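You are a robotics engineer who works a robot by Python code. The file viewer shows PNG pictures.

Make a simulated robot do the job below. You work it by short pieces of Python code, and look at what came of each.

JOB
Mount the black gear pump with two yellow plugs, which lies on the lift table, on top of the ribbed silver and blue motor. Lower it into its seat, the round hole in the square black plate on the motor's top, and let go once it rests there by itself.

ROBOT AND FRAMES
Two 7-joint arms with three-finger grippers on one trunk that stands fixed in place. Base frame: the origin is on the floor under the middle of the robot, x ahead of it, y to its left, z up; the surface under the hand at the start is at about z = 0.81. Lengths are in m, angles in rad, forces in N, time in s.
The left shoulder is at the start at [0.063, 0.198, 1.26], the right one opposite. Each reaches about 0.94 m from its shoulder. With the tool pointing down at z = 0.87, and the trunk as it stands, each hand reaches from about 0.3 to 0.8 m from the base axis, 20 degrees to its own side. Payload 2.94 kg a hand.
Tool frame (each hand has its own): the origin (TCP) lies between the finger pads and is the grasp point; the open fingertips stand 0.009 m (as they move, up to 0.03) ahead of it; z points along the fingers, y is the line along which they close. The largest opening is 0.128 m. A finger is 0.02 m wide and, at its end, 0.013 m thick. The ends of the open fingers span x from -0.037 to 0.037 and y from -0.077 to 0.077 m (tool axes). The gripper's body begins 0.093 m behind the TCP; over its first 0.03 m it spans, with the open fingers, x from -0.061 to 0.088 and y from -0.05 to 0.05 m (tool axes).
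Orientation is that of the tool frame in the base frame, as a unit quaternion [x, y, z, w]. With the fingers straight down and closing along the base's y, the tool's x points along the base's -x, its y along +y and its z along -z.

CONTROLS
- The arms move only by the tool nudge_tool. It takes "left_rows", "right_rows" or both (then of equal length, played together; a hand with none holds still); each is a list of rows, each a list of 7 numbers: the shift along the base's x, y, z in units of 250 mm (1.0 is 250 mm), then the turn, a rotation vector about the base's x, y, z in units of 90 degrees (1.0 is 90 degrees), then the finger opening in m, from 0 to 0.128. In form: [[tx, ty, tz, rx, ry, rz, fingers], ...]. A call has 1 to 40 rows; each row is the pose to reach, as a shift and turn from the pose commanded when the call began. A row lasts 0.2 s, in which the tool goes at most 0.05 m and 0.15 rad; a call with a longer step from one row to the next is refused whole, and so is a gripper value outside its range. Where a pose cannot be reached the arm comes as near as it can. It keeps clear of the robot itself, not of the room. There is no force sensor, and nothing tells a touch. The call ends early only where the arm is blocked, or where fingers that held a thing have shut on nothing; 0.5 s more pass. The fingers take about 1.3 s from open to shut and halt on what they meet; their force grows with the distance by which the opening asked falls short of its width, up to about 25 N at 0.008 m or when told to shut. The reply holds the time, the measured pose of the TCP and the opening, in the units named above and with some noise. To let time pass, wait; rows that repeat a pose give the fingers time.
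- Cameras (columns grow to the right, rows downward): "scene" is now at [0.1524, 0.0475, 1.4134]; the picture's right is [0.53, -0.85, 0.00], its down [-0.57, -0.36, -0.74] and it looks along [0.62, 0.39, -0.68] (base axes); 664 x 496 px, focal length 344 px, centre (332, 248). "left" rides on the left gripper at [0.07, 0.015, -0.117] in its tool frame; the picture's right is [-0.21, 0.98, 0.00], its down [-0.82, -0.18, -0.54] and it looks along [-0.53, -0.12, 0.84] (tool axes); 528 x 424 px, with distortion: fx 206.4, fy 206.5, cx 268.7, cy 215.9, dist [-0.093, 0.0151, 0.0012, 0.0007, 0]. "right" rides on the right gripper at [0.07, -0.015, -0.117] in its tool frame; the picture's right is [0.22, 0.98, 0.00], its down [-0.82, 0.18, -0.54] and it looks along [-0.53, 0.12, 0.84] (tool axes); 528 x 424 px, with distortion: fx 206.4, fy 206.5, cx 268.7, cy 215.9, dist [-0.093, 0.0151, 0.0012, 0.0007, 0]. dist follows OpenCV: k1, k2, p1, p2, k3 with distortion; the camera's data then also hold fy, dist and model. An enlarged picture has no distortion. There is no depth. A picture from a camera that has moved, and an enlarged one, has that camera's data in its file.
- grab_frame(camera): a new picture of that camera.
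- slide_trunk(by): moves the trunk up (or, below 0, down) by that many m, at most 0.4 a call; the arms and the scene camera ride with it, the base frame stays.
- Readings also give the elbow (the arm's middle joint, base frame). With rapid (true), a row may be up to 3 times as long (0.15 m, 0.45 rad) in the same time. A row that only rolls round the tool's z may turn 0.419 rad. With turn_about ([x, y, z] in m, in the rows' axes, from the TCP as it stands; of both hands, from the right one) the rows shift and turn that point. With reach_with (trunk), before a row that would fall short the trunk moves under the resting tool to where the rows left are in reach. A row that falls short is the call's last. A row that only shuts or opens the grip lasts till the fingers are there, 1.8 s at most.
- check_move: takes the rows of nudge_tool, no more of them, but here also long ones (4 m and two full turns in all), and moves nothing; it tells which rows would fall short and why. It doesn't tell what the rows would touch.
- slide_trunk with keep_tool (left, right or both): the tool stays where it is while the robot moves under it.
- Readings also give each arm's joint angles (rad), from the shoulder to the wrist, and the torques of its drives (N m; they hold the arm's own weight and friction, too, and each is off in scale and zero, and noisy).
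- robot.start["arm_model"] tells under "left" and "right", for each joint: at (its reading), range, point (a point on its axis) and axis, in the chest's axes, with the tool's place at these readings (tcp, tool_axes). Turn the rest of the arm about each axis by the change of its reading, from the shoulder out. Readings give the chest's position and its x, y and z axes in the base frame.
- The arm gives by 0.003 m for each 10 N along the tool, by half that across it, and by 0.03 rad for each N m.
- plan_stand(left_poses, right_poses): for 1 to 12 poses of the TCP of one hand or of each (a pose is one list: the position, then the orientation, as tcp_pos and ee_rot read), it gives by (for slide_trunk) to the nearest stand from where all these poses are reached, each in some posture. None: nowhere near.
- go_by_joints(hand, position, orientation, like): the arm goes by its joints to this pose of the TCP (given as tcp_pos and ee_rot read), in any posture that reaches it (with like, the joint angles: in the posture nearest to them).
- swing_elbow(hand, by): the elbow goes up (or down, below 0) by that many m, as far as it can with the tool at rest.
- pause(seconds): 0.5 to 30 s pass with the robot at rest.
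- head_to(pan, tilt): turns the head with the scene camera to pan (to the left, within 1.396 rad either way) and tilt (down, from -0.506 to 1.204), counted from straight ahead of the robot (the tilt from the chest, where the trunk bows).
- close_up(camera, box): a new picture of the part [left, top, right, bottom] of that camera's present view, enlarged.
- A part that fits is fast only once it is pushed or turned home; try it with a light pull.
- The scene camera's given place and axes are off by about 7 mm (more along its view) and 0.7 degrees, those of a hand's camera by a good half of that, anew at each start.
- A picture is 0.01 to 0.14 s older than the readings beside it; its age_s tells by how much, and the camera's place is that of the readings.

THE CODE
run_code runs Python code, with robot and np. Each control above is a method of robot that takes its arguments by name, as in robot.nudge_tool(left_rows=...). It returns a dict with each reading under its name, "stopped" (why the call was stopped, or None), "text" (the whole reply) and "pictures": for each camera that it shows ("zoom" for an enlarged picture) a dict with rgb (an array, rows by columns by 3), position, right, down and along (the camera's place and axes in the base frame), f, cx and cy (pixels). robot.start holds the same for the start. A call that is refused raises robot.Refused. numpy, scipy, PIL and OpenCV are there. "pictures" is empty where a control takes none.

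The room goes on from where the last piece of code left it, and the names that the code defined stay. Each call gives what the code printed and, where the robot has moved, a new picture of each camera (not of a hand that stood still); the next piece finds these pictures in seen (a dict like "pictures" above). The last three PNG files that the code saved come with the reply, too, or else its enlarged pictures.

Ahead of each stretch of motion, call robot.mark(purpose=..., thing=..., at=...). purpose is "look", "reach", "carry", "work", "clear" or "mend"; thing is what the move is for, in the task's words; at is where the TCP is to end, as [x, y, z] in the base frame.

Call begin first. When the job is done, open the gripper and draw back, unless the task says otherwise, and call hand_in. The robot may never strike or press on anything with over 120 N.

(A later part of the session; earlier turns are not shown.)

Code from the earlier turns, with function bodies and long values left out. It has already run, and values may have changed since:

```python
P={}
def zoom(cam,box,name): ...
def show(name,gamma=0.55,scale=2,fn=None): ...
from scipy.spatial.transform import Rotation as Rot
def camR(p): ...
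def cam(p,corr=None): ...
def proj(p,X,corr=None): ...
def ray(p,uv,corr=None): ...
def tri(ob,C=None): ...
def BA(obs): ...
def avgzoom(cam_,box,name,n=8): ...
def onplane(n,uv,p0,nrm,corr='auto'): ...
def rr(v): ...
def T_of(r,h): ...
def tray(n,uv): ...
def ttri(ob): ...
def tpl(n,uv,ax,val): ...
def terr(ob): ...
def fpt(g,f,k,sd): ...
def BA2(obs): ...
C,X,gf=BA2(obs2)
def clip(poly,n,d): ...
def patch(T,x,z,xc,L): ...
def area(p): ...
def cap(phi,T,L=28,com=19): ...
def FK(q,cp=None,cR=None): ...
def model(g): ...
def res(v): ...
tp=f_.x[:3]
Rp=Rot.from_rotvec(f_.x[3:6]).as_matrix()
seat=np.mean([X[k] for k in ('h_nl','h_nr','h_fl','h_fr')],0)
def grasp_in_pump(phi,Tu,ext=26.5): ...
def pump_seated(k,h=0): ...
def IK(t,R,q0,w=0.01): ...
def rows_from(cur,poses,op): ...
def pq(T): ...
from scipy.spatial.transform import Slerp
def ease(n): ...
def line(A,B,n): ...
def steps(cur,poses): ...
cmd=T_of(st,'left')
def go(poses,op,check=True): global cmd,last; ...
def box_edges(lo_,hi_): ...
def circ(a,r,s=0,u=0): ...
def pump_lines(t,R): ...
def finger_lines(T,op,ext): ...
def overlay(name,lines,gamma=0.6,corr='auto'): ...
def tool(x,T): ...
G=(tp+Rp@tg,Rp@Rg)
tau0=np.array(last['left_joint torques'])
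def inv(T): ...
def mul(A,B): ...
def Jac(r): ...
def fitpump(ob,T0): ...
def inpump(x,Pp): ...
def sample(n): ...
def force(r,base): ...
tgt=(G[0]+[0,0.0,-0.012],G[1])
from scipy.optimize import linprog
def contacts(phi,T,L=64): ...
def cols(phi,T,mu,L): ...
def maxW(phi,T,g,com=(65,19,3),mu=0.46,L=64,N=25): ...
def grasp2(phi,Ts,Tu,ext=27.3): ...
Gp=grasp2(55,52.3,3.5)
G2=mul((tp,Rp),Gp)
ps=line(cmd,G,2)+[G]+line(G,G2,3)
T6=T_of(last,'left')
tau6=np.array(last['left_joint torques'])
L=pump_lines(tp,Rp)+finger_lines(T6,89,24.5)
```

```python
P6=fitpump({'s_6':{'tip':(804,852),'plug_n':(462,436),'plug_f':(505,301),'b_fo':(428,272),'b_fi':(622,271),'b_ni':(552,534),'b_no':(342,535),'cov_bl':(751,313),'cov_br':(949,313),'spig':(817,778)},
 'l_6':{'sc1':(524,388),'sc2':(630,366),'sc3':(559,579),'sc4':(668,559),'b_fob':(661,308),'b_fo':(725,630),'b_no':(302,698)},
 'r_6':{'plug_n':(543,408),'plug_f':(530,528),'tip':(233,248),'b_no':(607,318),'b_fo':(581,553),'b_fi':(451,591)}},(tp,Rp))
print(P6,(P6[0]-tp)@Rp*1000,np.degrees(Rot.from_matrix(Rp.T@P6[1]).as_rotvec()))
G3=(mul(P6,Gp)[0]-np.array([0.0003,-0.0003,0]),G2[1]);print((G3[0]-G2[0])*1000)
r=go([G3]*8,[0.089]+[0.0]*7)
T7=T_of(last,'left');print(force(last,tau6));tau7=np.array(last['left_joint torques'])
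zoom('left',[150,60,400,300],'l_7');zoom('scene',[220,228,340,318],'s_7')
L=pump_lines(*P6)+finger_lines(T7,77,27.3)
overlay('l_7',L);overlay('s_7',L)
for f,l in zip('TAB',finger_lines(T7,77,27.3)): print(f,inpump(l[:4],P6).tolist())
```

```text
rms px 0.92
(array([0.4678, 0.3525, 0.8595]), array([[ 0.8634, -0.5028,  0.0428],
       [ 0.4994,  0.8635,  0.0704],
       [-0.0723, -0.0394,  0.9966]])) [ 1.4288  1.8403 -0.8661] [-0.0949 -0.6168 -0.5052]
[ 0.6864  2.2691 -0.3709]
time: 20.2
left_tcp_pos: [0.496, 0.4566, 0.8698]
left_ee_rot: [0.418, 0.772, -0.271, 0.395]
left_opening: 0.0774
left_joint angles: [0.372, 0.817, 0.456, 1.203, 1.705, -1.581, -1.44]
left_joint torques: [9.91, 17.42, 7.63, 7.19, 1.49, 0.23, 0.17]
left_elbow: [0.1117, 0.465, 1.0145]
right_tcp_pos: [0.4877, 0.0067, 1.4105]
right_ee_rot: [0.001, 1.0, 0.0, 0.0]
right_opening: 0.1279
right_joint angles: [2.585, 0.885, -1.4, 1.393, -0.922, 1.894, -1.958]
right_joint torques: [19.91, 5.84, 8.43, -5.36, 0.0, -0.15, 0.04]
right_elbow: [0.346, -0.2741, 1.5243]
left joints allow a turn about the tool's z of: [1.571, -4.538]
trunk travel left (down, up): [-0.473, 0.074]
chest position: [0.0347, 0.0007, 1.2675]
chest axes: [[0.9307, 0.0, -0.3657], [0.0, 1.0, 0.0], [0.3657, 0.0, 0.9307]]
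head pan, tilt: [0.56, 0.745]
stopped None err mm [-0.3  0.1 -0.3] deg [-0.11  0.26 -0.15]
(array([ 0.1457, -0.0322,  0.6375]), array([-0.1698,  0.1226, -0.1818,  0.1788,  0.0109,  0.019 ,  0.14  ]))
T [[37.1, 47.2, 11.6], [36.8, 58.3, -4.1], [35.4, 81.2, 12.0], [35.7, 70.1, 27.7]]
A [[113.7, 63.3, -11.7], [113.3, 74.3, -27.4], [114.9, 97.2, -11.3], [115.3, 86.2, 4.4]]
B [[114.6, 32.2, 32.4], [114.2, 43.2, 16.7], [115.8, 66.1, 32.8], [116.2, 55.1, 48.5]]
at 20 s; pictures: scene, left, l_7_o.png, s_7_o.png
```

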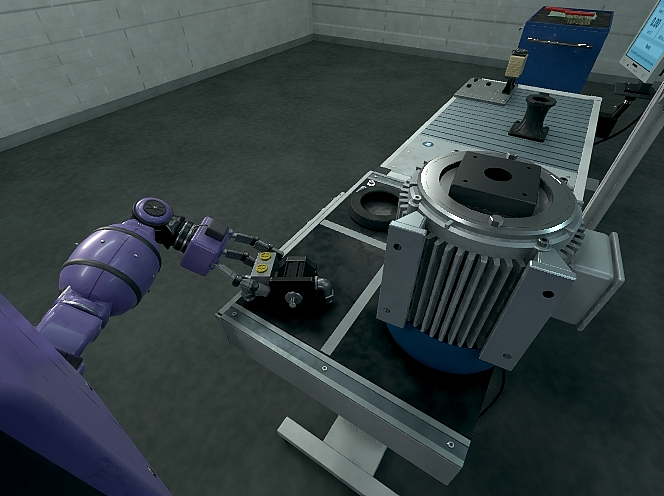

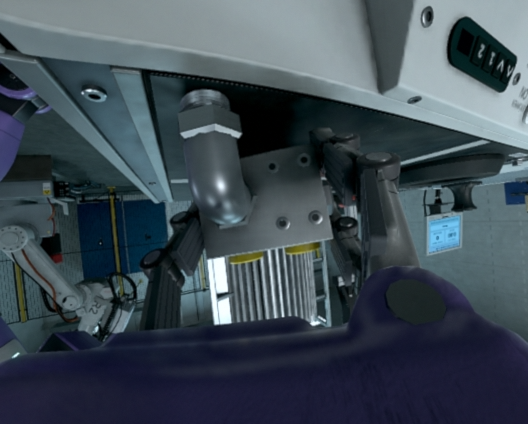

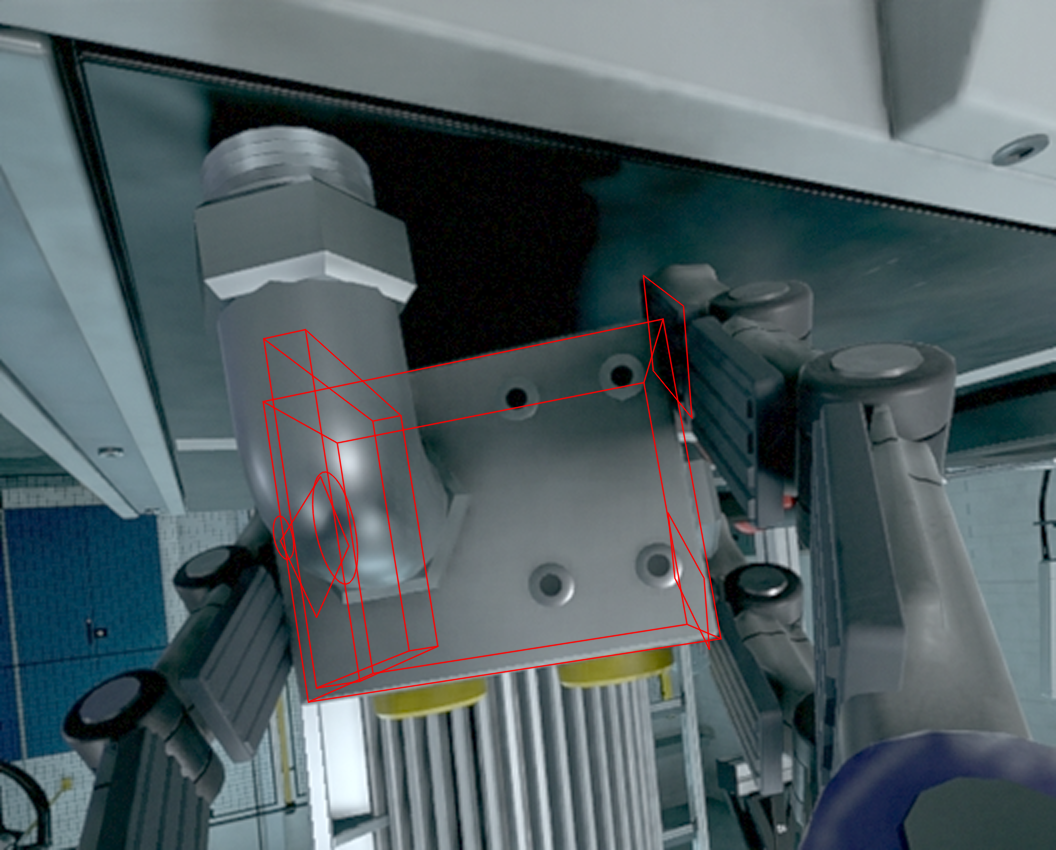

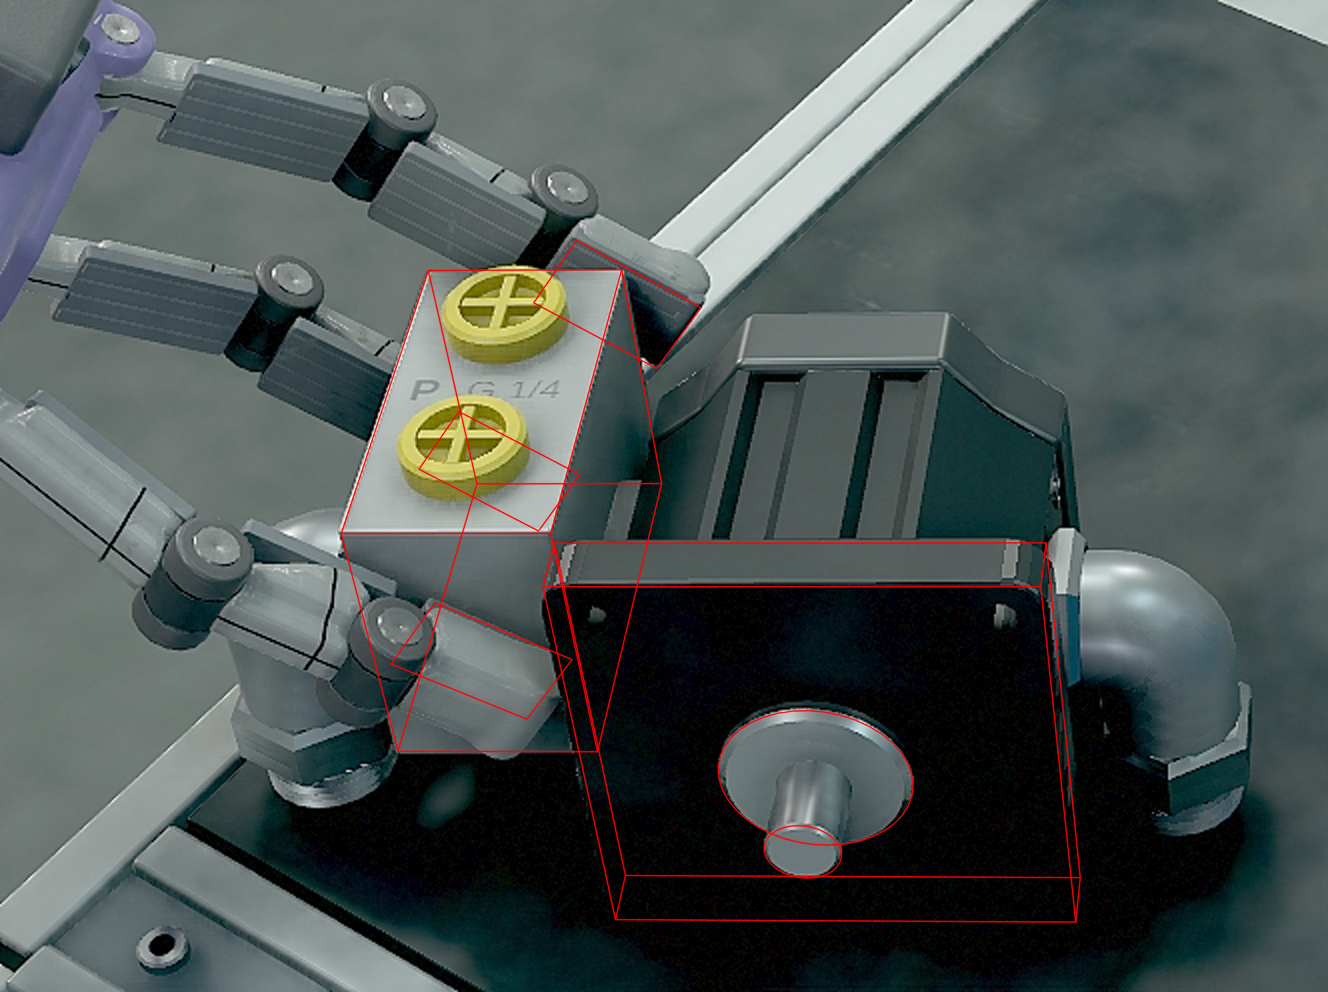

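```python
r_=robot.pause(seconds=1.5);print(r_['time'],r_['left_opening'],r_['left_joint torques'])
H=mul(inv(T7),P6)
def roll_path(P0,betas):
    R0=P0[1];sh=R0[:,1].copy();sh[2]=0;sh/=np.linalg.norm(sh);ah=np.cross(sh,[0,0,1]);Rl=np.array([ah,sh,[0,0,1]]).T
    b0=np.degrees(np.arcsin(R0[2,0]));Rb=lambda b:Rot.from_rotvec(-sh*np.radians(b)).as_matrix()@Rl
    resid=Rot.from_matrix(R0@Rb(b0).T).as_rotvec()
    hull=np.array([(a_,s_,-44.7) for a_ in (23,33.7) for s_ in (-39,39)]+[(0.5,0,-7),(0,0,-6.2),(60,-62,-46)])/1000
    z0=(P0[0]+hull@R0.T)[:4,2].min();T=P0;out=[];b=b0
    for bt in betas:
        for bb in np.linspace(b,bt,30)[1:]:
            R=Rot.from_rotvec(resid*max(0,1-(bb-b0)/15)).as_matrix()@Rb(bb)
            w=T[0]+hull@T[1].T;i=np.argmin(w[:,2]);t=w[i]-R@hull[i];t[2]+=z0-(t+hull@R.T)[:,2].min();T=(t,R)
        b=bt;out.append(T)
    return out,z0
b0=np.degrees(np.arcsin(P6[1][2,0]));n=14
betas=b0+(56-b0)*ease(n);pp,ztab=roll_path(P6,betas);print(b0,ztab)
off=mul(inv(T7),cmd)
ps=[mul(mul(p_,inv(H)),off) for p_ in pp];ps=[(t+np.array([0,0,0.002*min(1,(i+1)/3)]),R) for i,(t,R) in enumerate(ps)]
print(steps(cmd,ps));print(np.array([p_[0] for p_ in ps]))
robot.mark(purpose='carry',thing='black gear pump',at=[float(v) for v in mul(pump_seated(1),inv(H))[0]])
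r=go(ps,0.0)
T8=T_of(last,'left')
zoom('left',[150,60,400,300],'l_8');zoom('scene',[190,228,350,348],'s_8')
L=pump_lines(*mul(T8,H))+finger_lines(T8,77,27.3)
overlay('l_8',L);overlay('s_8',L)
```

```text
21.7 0.0774 [10.02, 17.34, 7.56, 7.15, 1.47, 0.25, 0.21]
-4.1463761938746195 0.8109531204151382
(np.float64(0.00924427976131118), 0.11170833488923629)
[[0.4955 0.4559 0.8716]
 [0.4934 0.4543 0.8744]
 [0.4899 0.4517 0.8787]
 [0.4854 0.4481 0.8831]
 [0.4795 0.444  0.8873]
 [0.4725 0.4399 0.8908]
 [0.4648 0.4354 0.8934]
 [0.457  0.4309 0.8951]
 [0.4493 0.4264 0.8957]
 [0.4423 0.4223 0.8955]
 [0.4364 0.4189 0.8946]
 [0.4317 0.4162 0.8936]
 [0.4288 0.4145 0.8927]
 [0.4277 0.4138 0.8923]]
time: 24.9
left_tcp_pos: [0.4289, 0.4137, 0.8913]
left_ee_rot: [0.577, 0.574, 0.155, 0.56]
left_opening: 0.0774
left_joint angles: [-0.014, 0.354, 0.702, 1.847, 1.639, -1.133, -2.276]
left_joint torques: [3.27, 9.8, 6.78, 9.28, 2.11, 1.36, 0.15]
left_elbow: [-0.0529, 0.3471, 0.9401]
right_tcp_pos: [0.4878, 0.0068, 1.4103]
right_ee_rot: [0.001, 1.0, -0.001, 0.0]
right_opening: 0.1279
right_joint angles: [2.583, 0.885, -1.4, 1.393, -0.922, 1.894, -1.958]
right_joint torques: [19.5, 5.34, 8.73, -5.69, -0.07, -0.14, 0.02]
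right_elbow: [0.346, -0.2741, 1.5243]
left joints allow a turn about the tool's z of: [0.698, -5.934]
trunk travel left (down, up): [-0.473, 0.074]
chest position: [0.0347, 0.0007, 1.2675]
chest axes: [[0.9307, 0.0, -0.3657], [0.0, 1.0, 0.0], [0.3657, 0.0, 0.9307]]
head pan, tilt: [0.56, 0.745]
stopped None err mm [ 1.2 -0.1 -1. ] deg [ 0.37  0.08 -0.24]
at 25 s; pictures: scene, left, l_8_o.png, s_8_o.png
```

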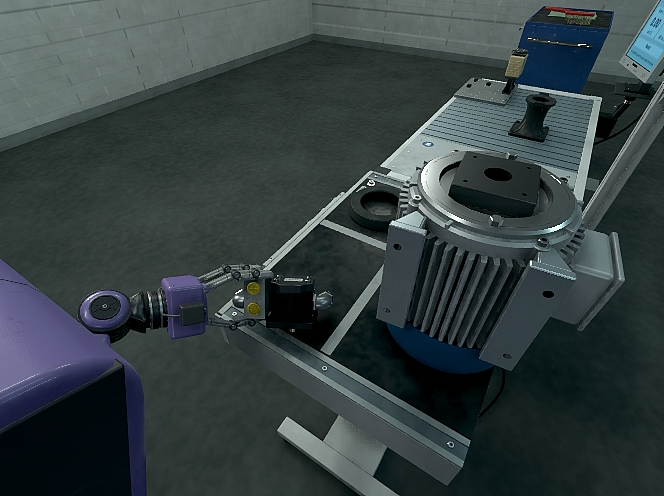

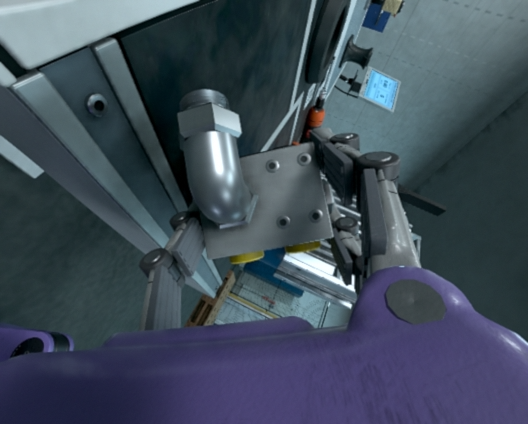

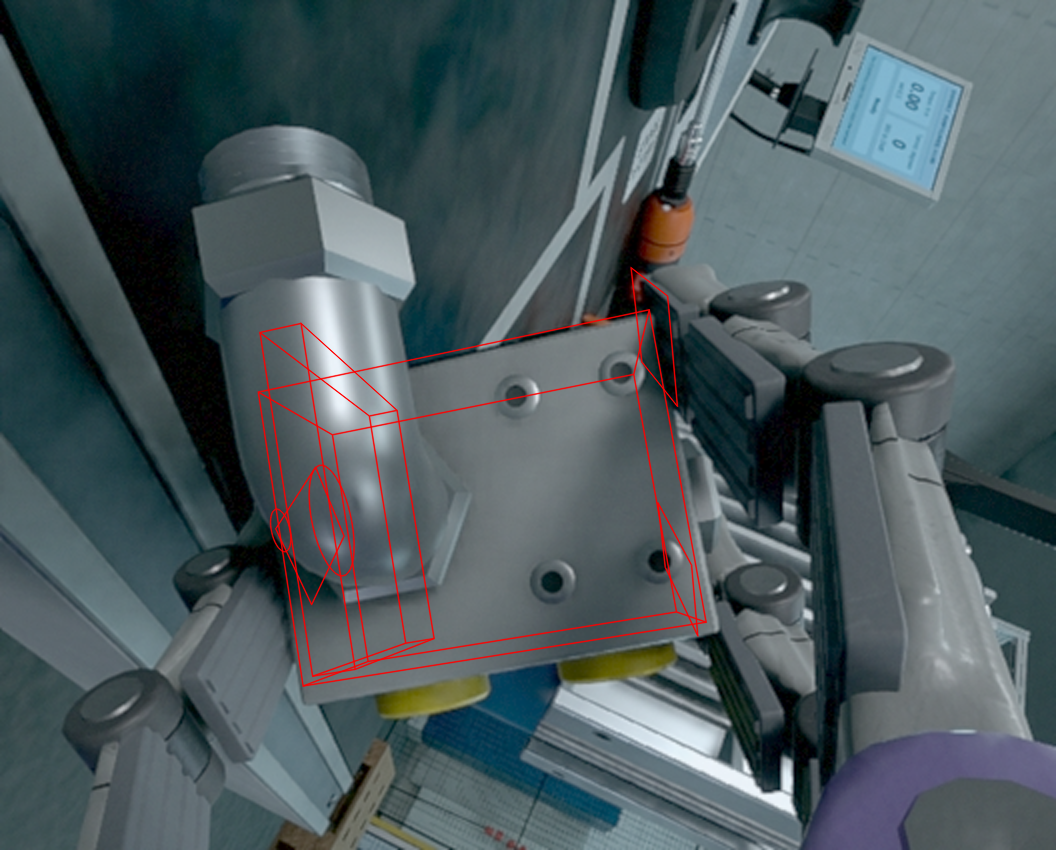

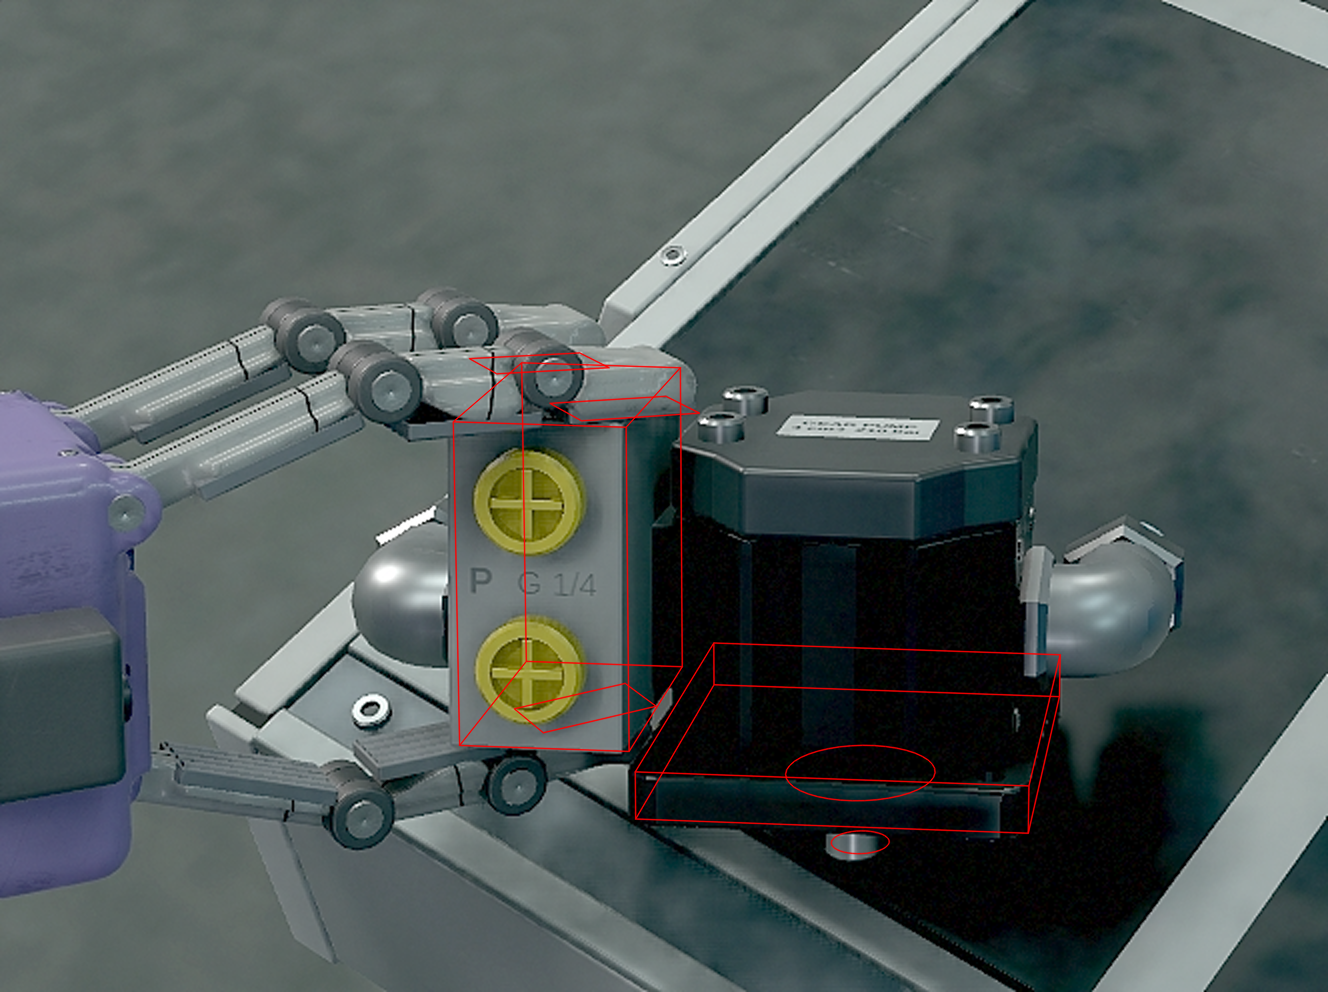

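```python
n=12;e=ease(n)
betas2=np.minimum(90,56+34*np.minimum(1,np.r_[ease(9),1,1,1]))
pp2,_=roll_path(P6,list(betas)+list(betas2));pp2=pp2[len(betas):]
dz=np.array([2,2.5,3,3,3.5,4,6,10,16,23,28,30])/1000
ps=[mul(mul(p_,inv(H)),off) for p_ in pp2];ps=[(t+np.array([0,0,d]),R) for d,(t,R) in zip(dz,ps)]
print(steps(cmd,ps));print(np.c_[betas2,np.array([p_[0] for p_ in ps]),np.array([p_[0] for p_ in pp2])])
r=go(ps,0.0)
T9=T_of(last,'left')
zoom('left',[150,60,400,300],'l_9');zoom('scene',[180,228,350,355],'s_9')
L=pump_lines(*mul(T9,H))+finger_lines(T9,77,27.3)
overlay('l_9',L);overlay('s_9',L)
```

```text
(np.float64(0.007862092952679596), 0.09849498686837706)
[[57.166   0.4263  0.413   0.8919  0.4425  0.3356  0.8159]
 [60.2908  0.4226  0.4109  0.8918  0.4424  0.3355  0.814 ]
 [64.8148  0.4173  0.4077  0.8932  0.4422  0.3354  0.8136]
 [70.1783  0.4108  0.404   0.8938  0.442   0.3353  0.8131]
 [75.8217  0.404   0.4     0.8941  0.4418  0.3352  0.8125]
 [81.1852  0.3976  0.3963  0.8936  0.4417  0.3351  0.8119]
 [85.7092  0.3923  0.3932  0.8943  0.4417  0.3351  0.8114]
 [88.834   0.3887  0.3911  0.8971  0.4417  0.3351  0.8111]
 [90.      0.3873  0.3903  0.9026  0.4417  0.3351  0.811 ]
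 [90.      0.3873  0.3903  0.9096  0.4417  0.3351  0.811 ]
 [90.      0.3873  0.3903  0.9146  0.4417  0.3351  0.811 ]
 [90.      0.3873  0.3903  0.9166  0.4417  0.3351  0.811 ]]
time: 27.9
left_tcp_pos: [0.3885, 0.3912, 0.9141]
left_ee_rot: [0.595, 0.39, 0.377, 0.594]
left_opening: 0.077
left_joint angles: [0.34, -0.127, 1.3, 1.883, 1.574, -1.63, -2.971]
left_joint torques: [11.14, 8.59, -1.62, 14.79, 7.69, 1.22, 0.49]
left_elbow: [0.0485, 0.176, 0.8953]
right_tcp_pos: [0.4895, 0.0079, 1.4106]
right_ee_rot: [0.001, 1.0, -0.001, 0.0]
right_opening: 0.1279
right_joint angles: [2.581, 0.883, -1.4, 1.395, -0.923, 1.892, -1.958]
right_joint torques: [18.96, 5.82, 8.96, -5.33, 0.04, -0.18, 0.11]
right_elbow: [0.344, -0.2729, 1.5219]
left joints allow a turn about the tool's z of: [0.0, -5.934]
trunk travel left (down, up): [-0.473, 0.074]
chest position: [0.0364, 0.0007, 1.2692]
chest axes: [[0.931, -0.0003, -0.3651], [0.0, 1.0, -0.0007], [0.3651, 0.0007, 0.931]]
head pan, tilt: [0.56, 0.745]
stopped None err mm [ 1.2  0.9 -2.5] deg [0.25 0.65 0.34]
at 28 s; pictures: scene, left, l_9_o.png, s_9_o.png
```

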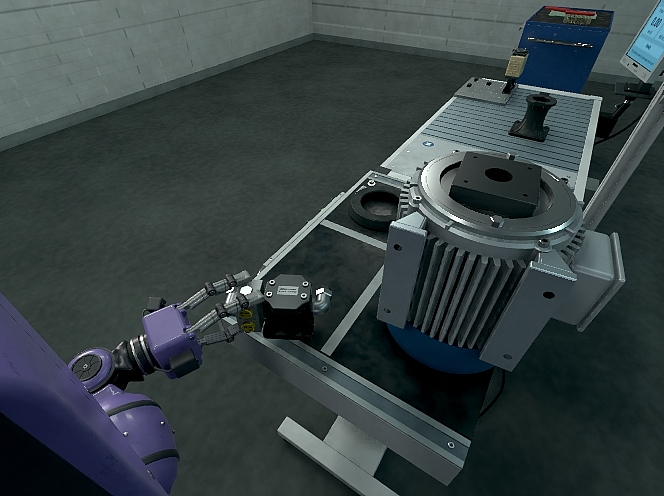

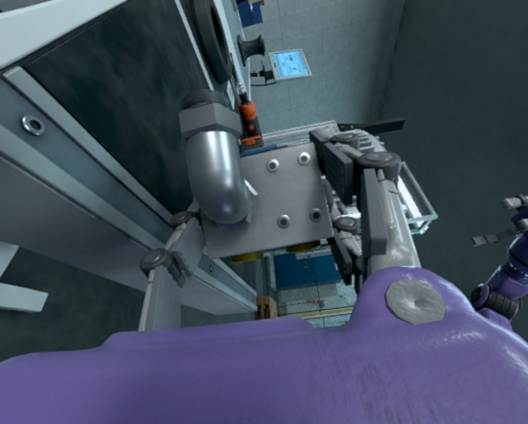

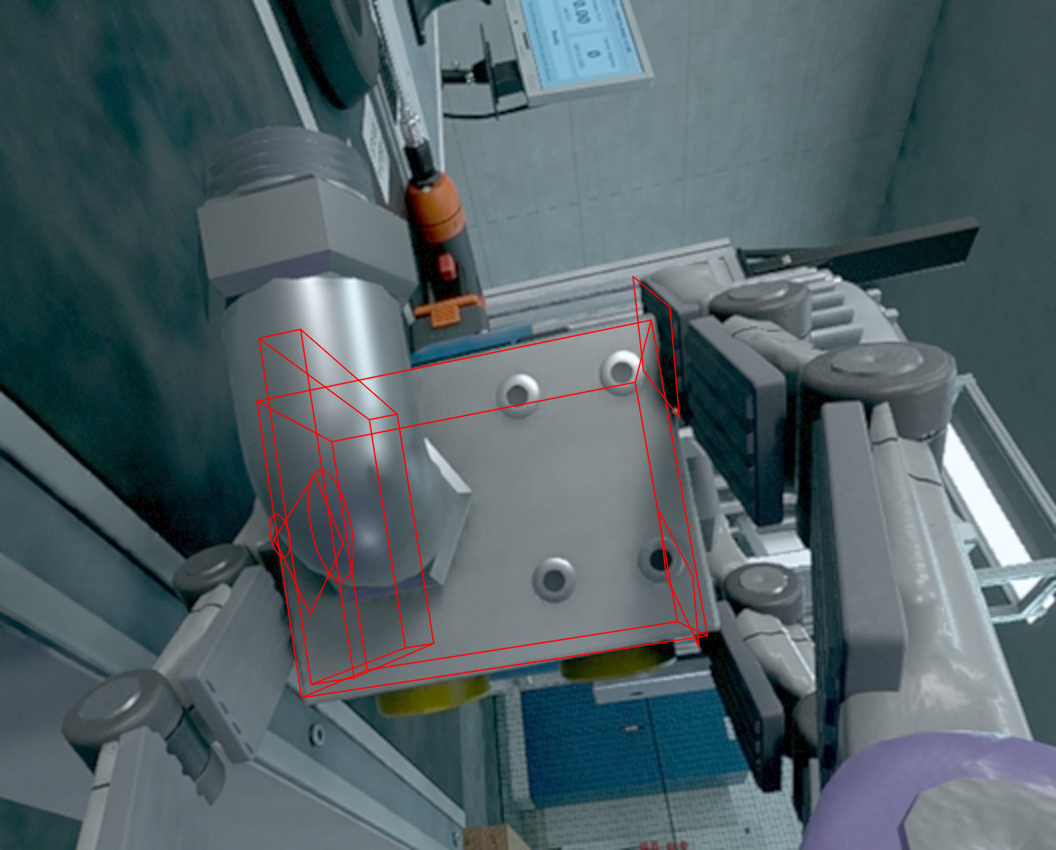

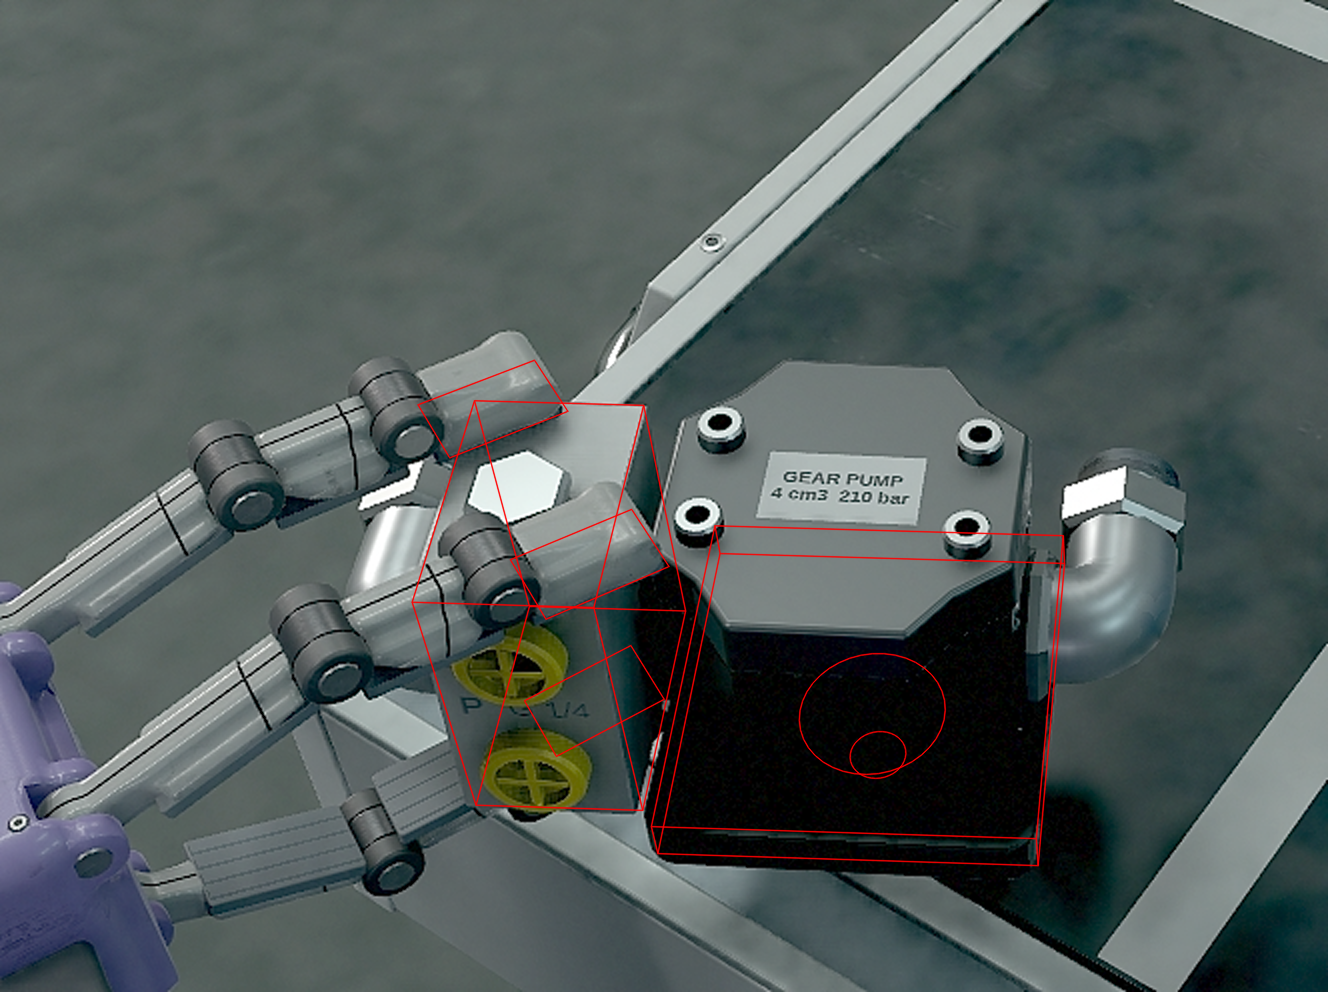

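```python
zoom('right',[355,100,445,172],'r_9');overlay('r_9',L)
zoom('left',[150,60,400,300],'l_9b');print('image change',np.abs(P['l_9b']['rgb'].astype(float)-P['l_9']['rgb']).mean())
for ob in [{'s_tab':(988,284),'l_tab':(113,563)},{'s_tab':(1088,190),'l_tab':(129,659)}]: 
    x=tri(ob,C);print(x,np.linalg.norm((x-seat)[:2]))
from scipy.special import comb
def bez(cp,n):
    cp=np.array(cp);m=len(cp)-1;t=np.linspace(0,1,400)[:,None];B=sum(comb(m,i)*t**i*(1-t)**(m-i)*cp[i] for i in range(m+1))
    s=np.r_[0,np.cumsum(np.linalg.norm(np.diff(B,axis=0),axis=1))];return np.array([np.interp(ease(n)*s[-1],s,B[:,k]) for k in range(3)]).T
Pc=mul(mul(cmd,inv(off)),H);Pf=pump_seated(1,0.0225+0.022);n=36
pts=bez([Pc[0],Pc[0]+[0.01,0.02,0.25],[0.45,0.36,1.24],[0.50,0.28,1.24],Pf[0]+[-0.03,0.04,0.04],Pf[0]],n)
sl=Slerp([0,1],Rot.from_matrix([Pc[1],Pf[1]]));k=np.clip((np.arange(1,n+1)-6)/(n-8),0,1);k=k*k*(3-2*k)
pp3=[(p_,sl(k_).as_matrix()) for p_,k_ in zip(pts,k)]
ps3=[mul(mul(p_,inv(H)),off) for p_ in pp3];print(steps(cmd,ps3))
ext_pts=np.array([(0,0,0)]+[(22.5,s_,u_) for s_ in (-45,45) for u_ in (-45,45)]+[(43,-80,-48),(43,-80,15),(42,122,-38),(13,108,42),(15,78,21)])/1000
def clear(T):
    w=T[0]+ext_pts@T[1].T;rr=np.linalg.norm(w[:,:2]-seat[:2],axis=1)
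    return min(np.hypot(np.maximum(rr-R_,0),np.maximum(w[:,2]-z_,0)).min() for R_,z_ in ((0.175,1.135),(0.12,1.153),(0.075,1.159)))
print(np.array([clear(T) for T in pp3]).round(3))
print('acc',np.abs(np.diff(np.r_[[Pc[0]],[Pc[0]],pts,[pts[-1]]],2,axis=0)).max(0)/0.04)
print(robot.check_move(left_rows=rows_from(cmd,ps3,0.0))['text'])
q=np.array(last['left_joint angles'])
for i,T in enumerate(ps3):
    q,e=IK(*T,q)
    if i%4==3: print(i,T[0],q,round(e,4),FK(q)[2][3])
```

```text
image change 0.9530347593582887
[0.4957 0.1806 1.1277] 0.1617646416610451
[0.5484 0.1704 1.1364] 0.11481106752867022
(np.float64(0.02638330766250815), 0.0227453749242884)
[0.053 0.053 0.054 0.054 0.055 0.055 0.056 0.056 0.057 0.057 0.056 0.056 0.054 0.052 0.048 0.045 0.051 0.066 0.076 0.084 0.089 0.084 0.082 0.075 0.066 0.063
 0.056 0.05  0.046 0.042 0.037 0.033 0.028 0.025 0.022 0.022]
acc [0.0567 0.0969 0.1283]
every row is in reach
3 [0.3882 0.392  0.9383] [ 0.3429 -0.1198  1.3026  1.9356  1.5904 -1.6339 -2.9095] 0.0 [0.0521 0.1788 0.8959]
7 [0.3907 0.3965 0.9962] [ 0.3557 -0.0684  1.3052  2.061   1.6044 -1.632  -2.7311] 0.0 [0.0586 0.197  0.8952]
11 [0.397  0.4024 1.0802] [ 0.3903  0.0802  1.3013  2.1721  1.6432 -1.6405 -2.467 ] 0.0 [0.0776 0.2493 0.8989]
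15 [0.4108 0.4006 1.1792] [ 0.4664  0.3138  1.2737  2.2246  1.6908 -1.6389 -2.1681] 0.0 [0.1166 0.327  0.9224]
19 [0.4468 0.3632 1.2681] [ 0.6105  0.5118  1.1391  2.2431  1.6589 -1.6004 -1.9163] 0.0 [0.1785 0.3806 0.9645]
23 [0.5049 0.2874 1.2938] [ 0.752   0.5072  0.889   2.2486  1.511  -1.5307 -1.8433] 0.0 [0.2333 0.3639 0.9803]
27 [0.5559 0.2201 1.2847] [ 0.8314  0.4264  0.6852  2.1985  1.3792 -1.4646 -1.8895] 0.0 [0.2631 0.3262 0.9792]
31 [0.5901 0.1755 1.2673] [ 0.8635  0.3564  0.567   2.1341  1.3021 -1.4107 -1.9606] 0.0 [0.2742 0.2966 0.9749]
35 [0.6014 0.1605 1.2563] [ 0.863   0.3253  0.5297  2.1126  1.2715 -1.3853 -1.9937] 0.0 [0.2737 0.285  0.9709]
at 28 s; pictures: scene, r_9_o.png
```

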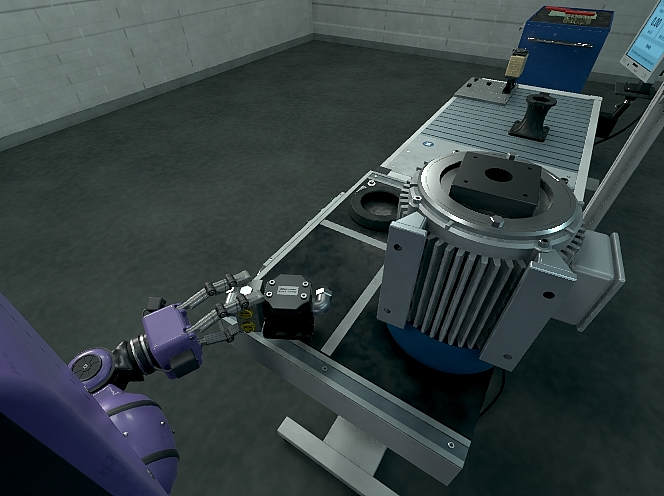

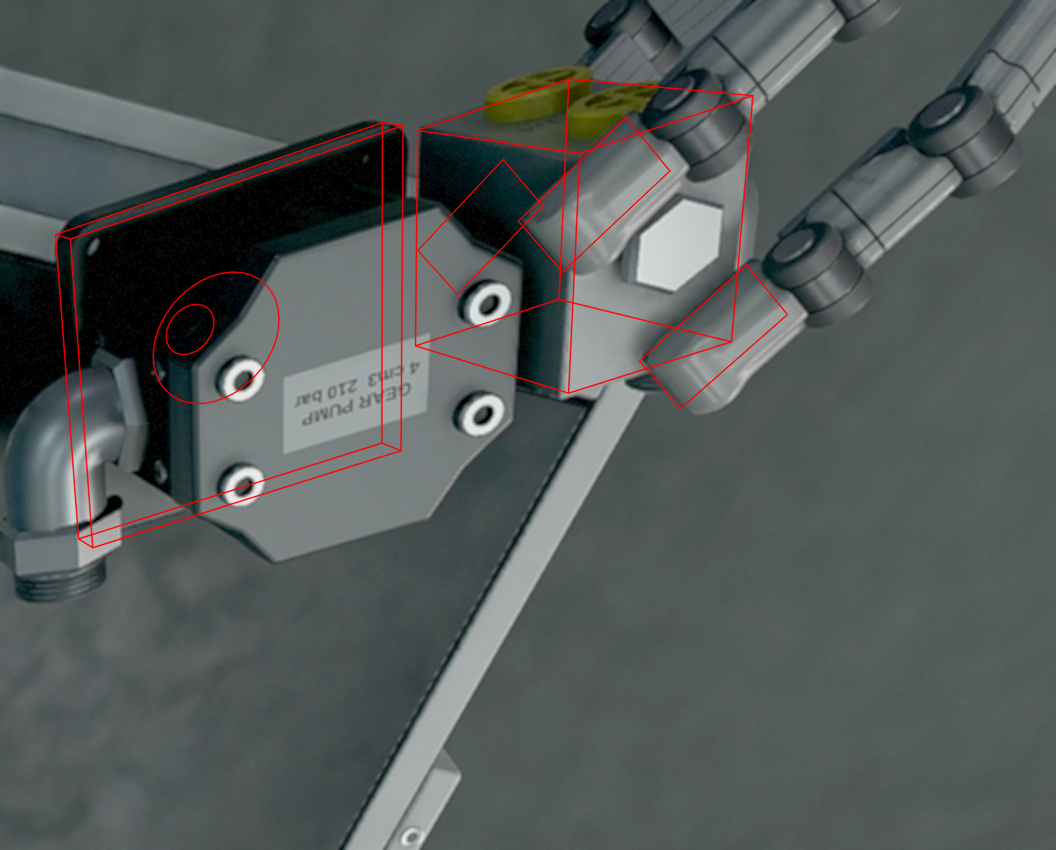

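```python
robot.mark(purpose='carry',thing='black gear pump',at=[float(v) for v in mul(pump_seated(1),inv(H))[0]])
r=go(ps3,0.0)
T10=T_of(last,'left')
zoom('left',[150,60,400,300],'l_10');zoom('scene',[410,70,590,215],'s_10');zoom('right',[240,170,380,300],'r_10')
L=pump_lines(*mul(T10,H))+finger_lines(T10,77,27.3)
overlay('l_10',L);overlay('s_10',L);overlay('r_10',L)
```

```text
time: 35.8
left_tcp_pos: [0.6041, 0.1624, 1.2542]
left_ee_rot: [0.662, 0.254, 0.242, 0.662]
left_opening: 0.077
left_joint angles: [0.86, 0.34, 0.524, 2.108, 1.276, -1.377, -1.99]
left_joint torques: [29.5, 8.04, 5.28, 10.36, 3.26, 6.77, 0.43]
left_elbow: [0.2728, 0.2895, 0.9707]
right_tcp_pos: [0.4901, 0.0066, 1.409]
right_ee_rot: [0.001, 1.0, -0.001, -0.001]
right_opening: 0.1279
right_joint angles: [2.58, 0.885, -1.4, 1.395, -0.923, 1.892, -1.958]
right_joint torques: [20.5, 5.74, 8.91, -5.75, 0.05, -0.09, 0.09]
right_elbow: [0.3461, -0.2705, 1.527]
left joints allow a turn about the tool's z of: [1.047, -5.236]
trunk travel left (down, up): [-0.473, 0.074]
chest position: [0.0369, 0.0002, 1.2693]
chest axes: [[0.9309, -0.0001, -0.3653], [0.0, 1.0, -0.0003], [0.3653, 0.0003, 0.9309]]
head pan, tilt: [0.56, 0.745]
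stopped None err mm [ 2.7  1.9 -2.1] deg [0.23 0.35 0.14]
at 36 s; pictures: scene, left, l_10_o.png, s_10_o.png, r_10_o.png
```

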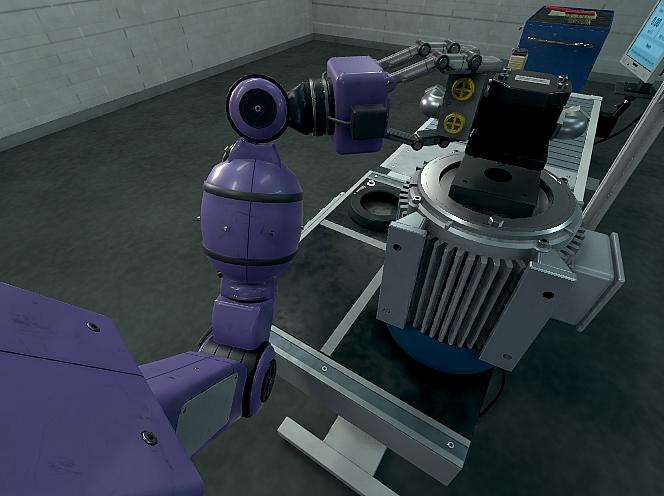

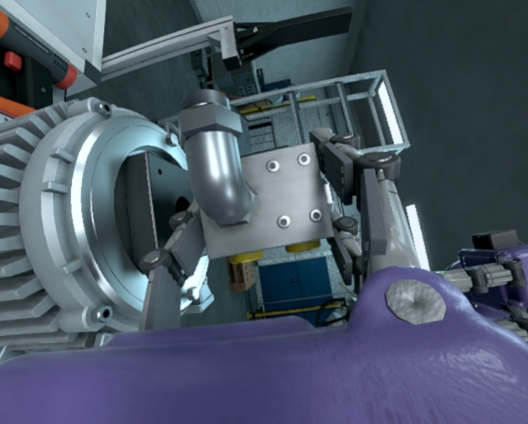

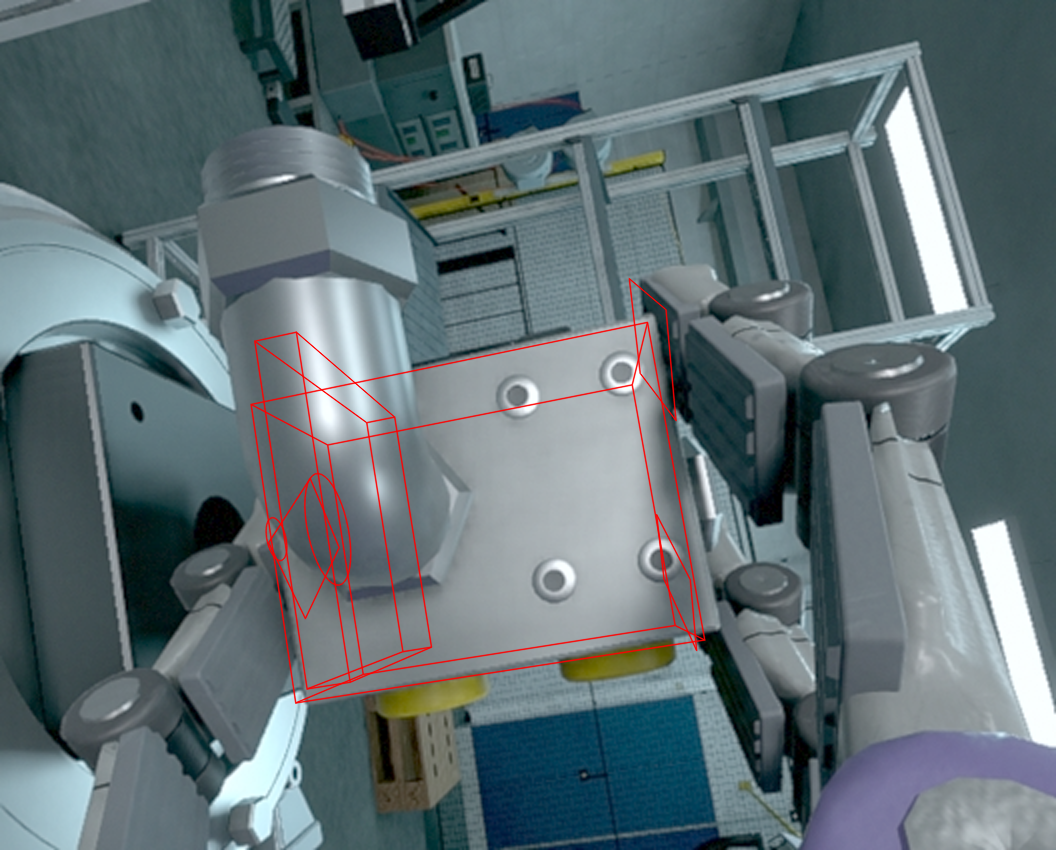

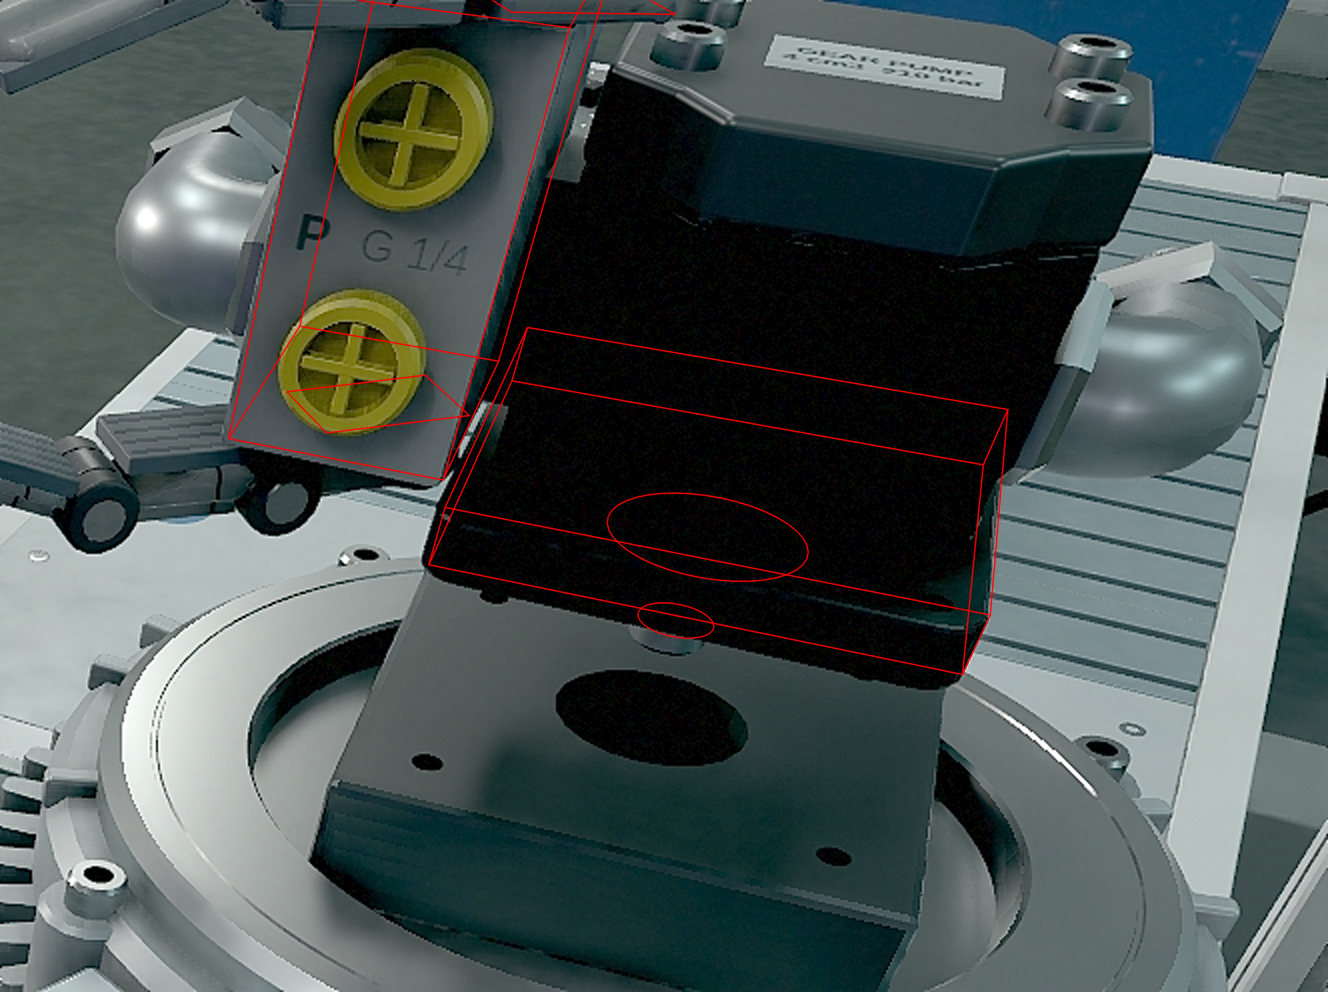

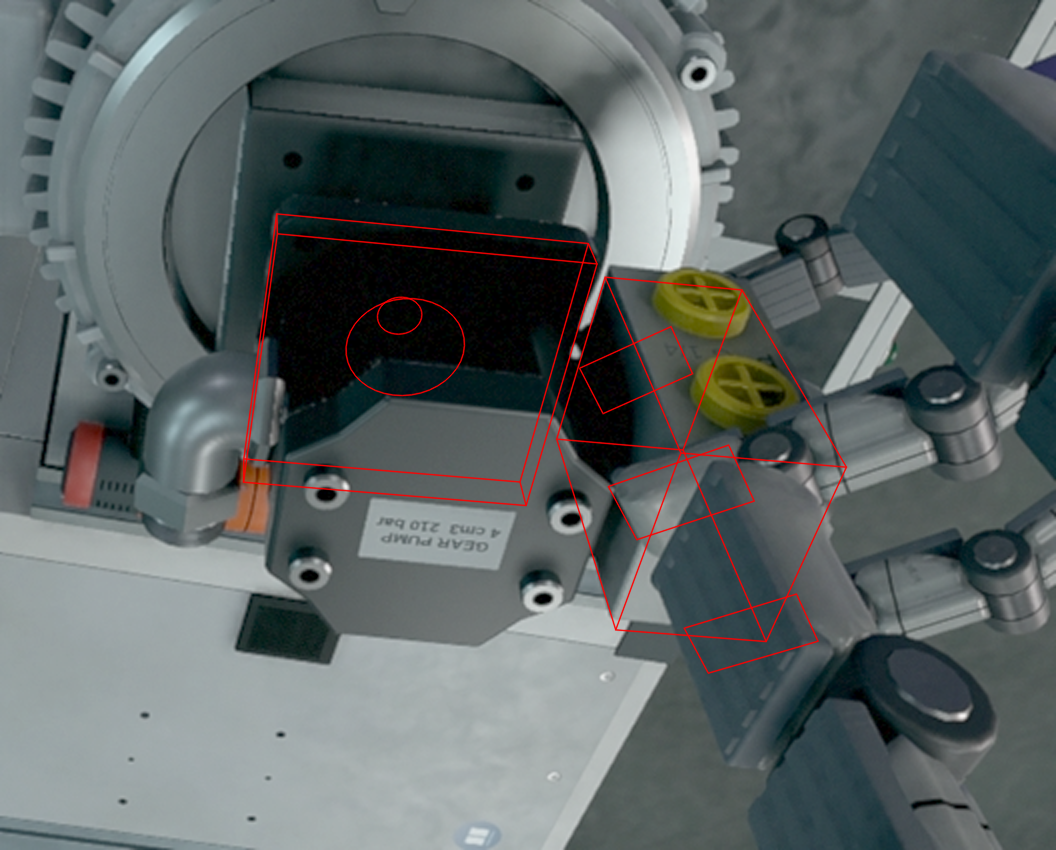

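```python
zoom('scene',[440,55,580,160],'s_10a');zoom('scene',[445,130,557,214],'s_10b');zoom('right',[268,185,368,275],'r_10a');zoom('left',[80,90,240,330],'l_10a')
show('s_10a',0.5);show('s_10b',0.5);show('r_10a',0.5)
for n in ('s_10','s_10a','s_10b','r_10','r_10a','l_10','l_10a'): print(n,P[n]['position'],P[n]['along'],P[n]['f'])
```

```text
s_10 [0.1546 0.0479 1.4131] [ 0.6216  0.391  -0.6788] 1175.2
s_10a [0.1546 0.0479 1.4131] [ 0.6216  0.391  -0.6788] 1622.9
s_10b [0.1546 0.0479 1.4131] [ 0.6216  0.391  -0.6788] 2028.6
r_10 [ 0.4191 -0.0093  1.5267] [ 0.5259  0.115  -0.8428] 650.4
r_10a [ 0.4191 -0.0093  1.5267] [ 0.5259  0.115  -0.8428] 949.8
l_10 [0.5801 0.2966 1.2698] [ 0.1548 -0.9814 -0.1128] 337.5
l_10a [0.5801 0.2966 1.2698] [ 0.1548 -0.9814 -0.1128] 326.9
at 36 s; pictures: s_10a.png, s_10b.png, r_10a.png
```

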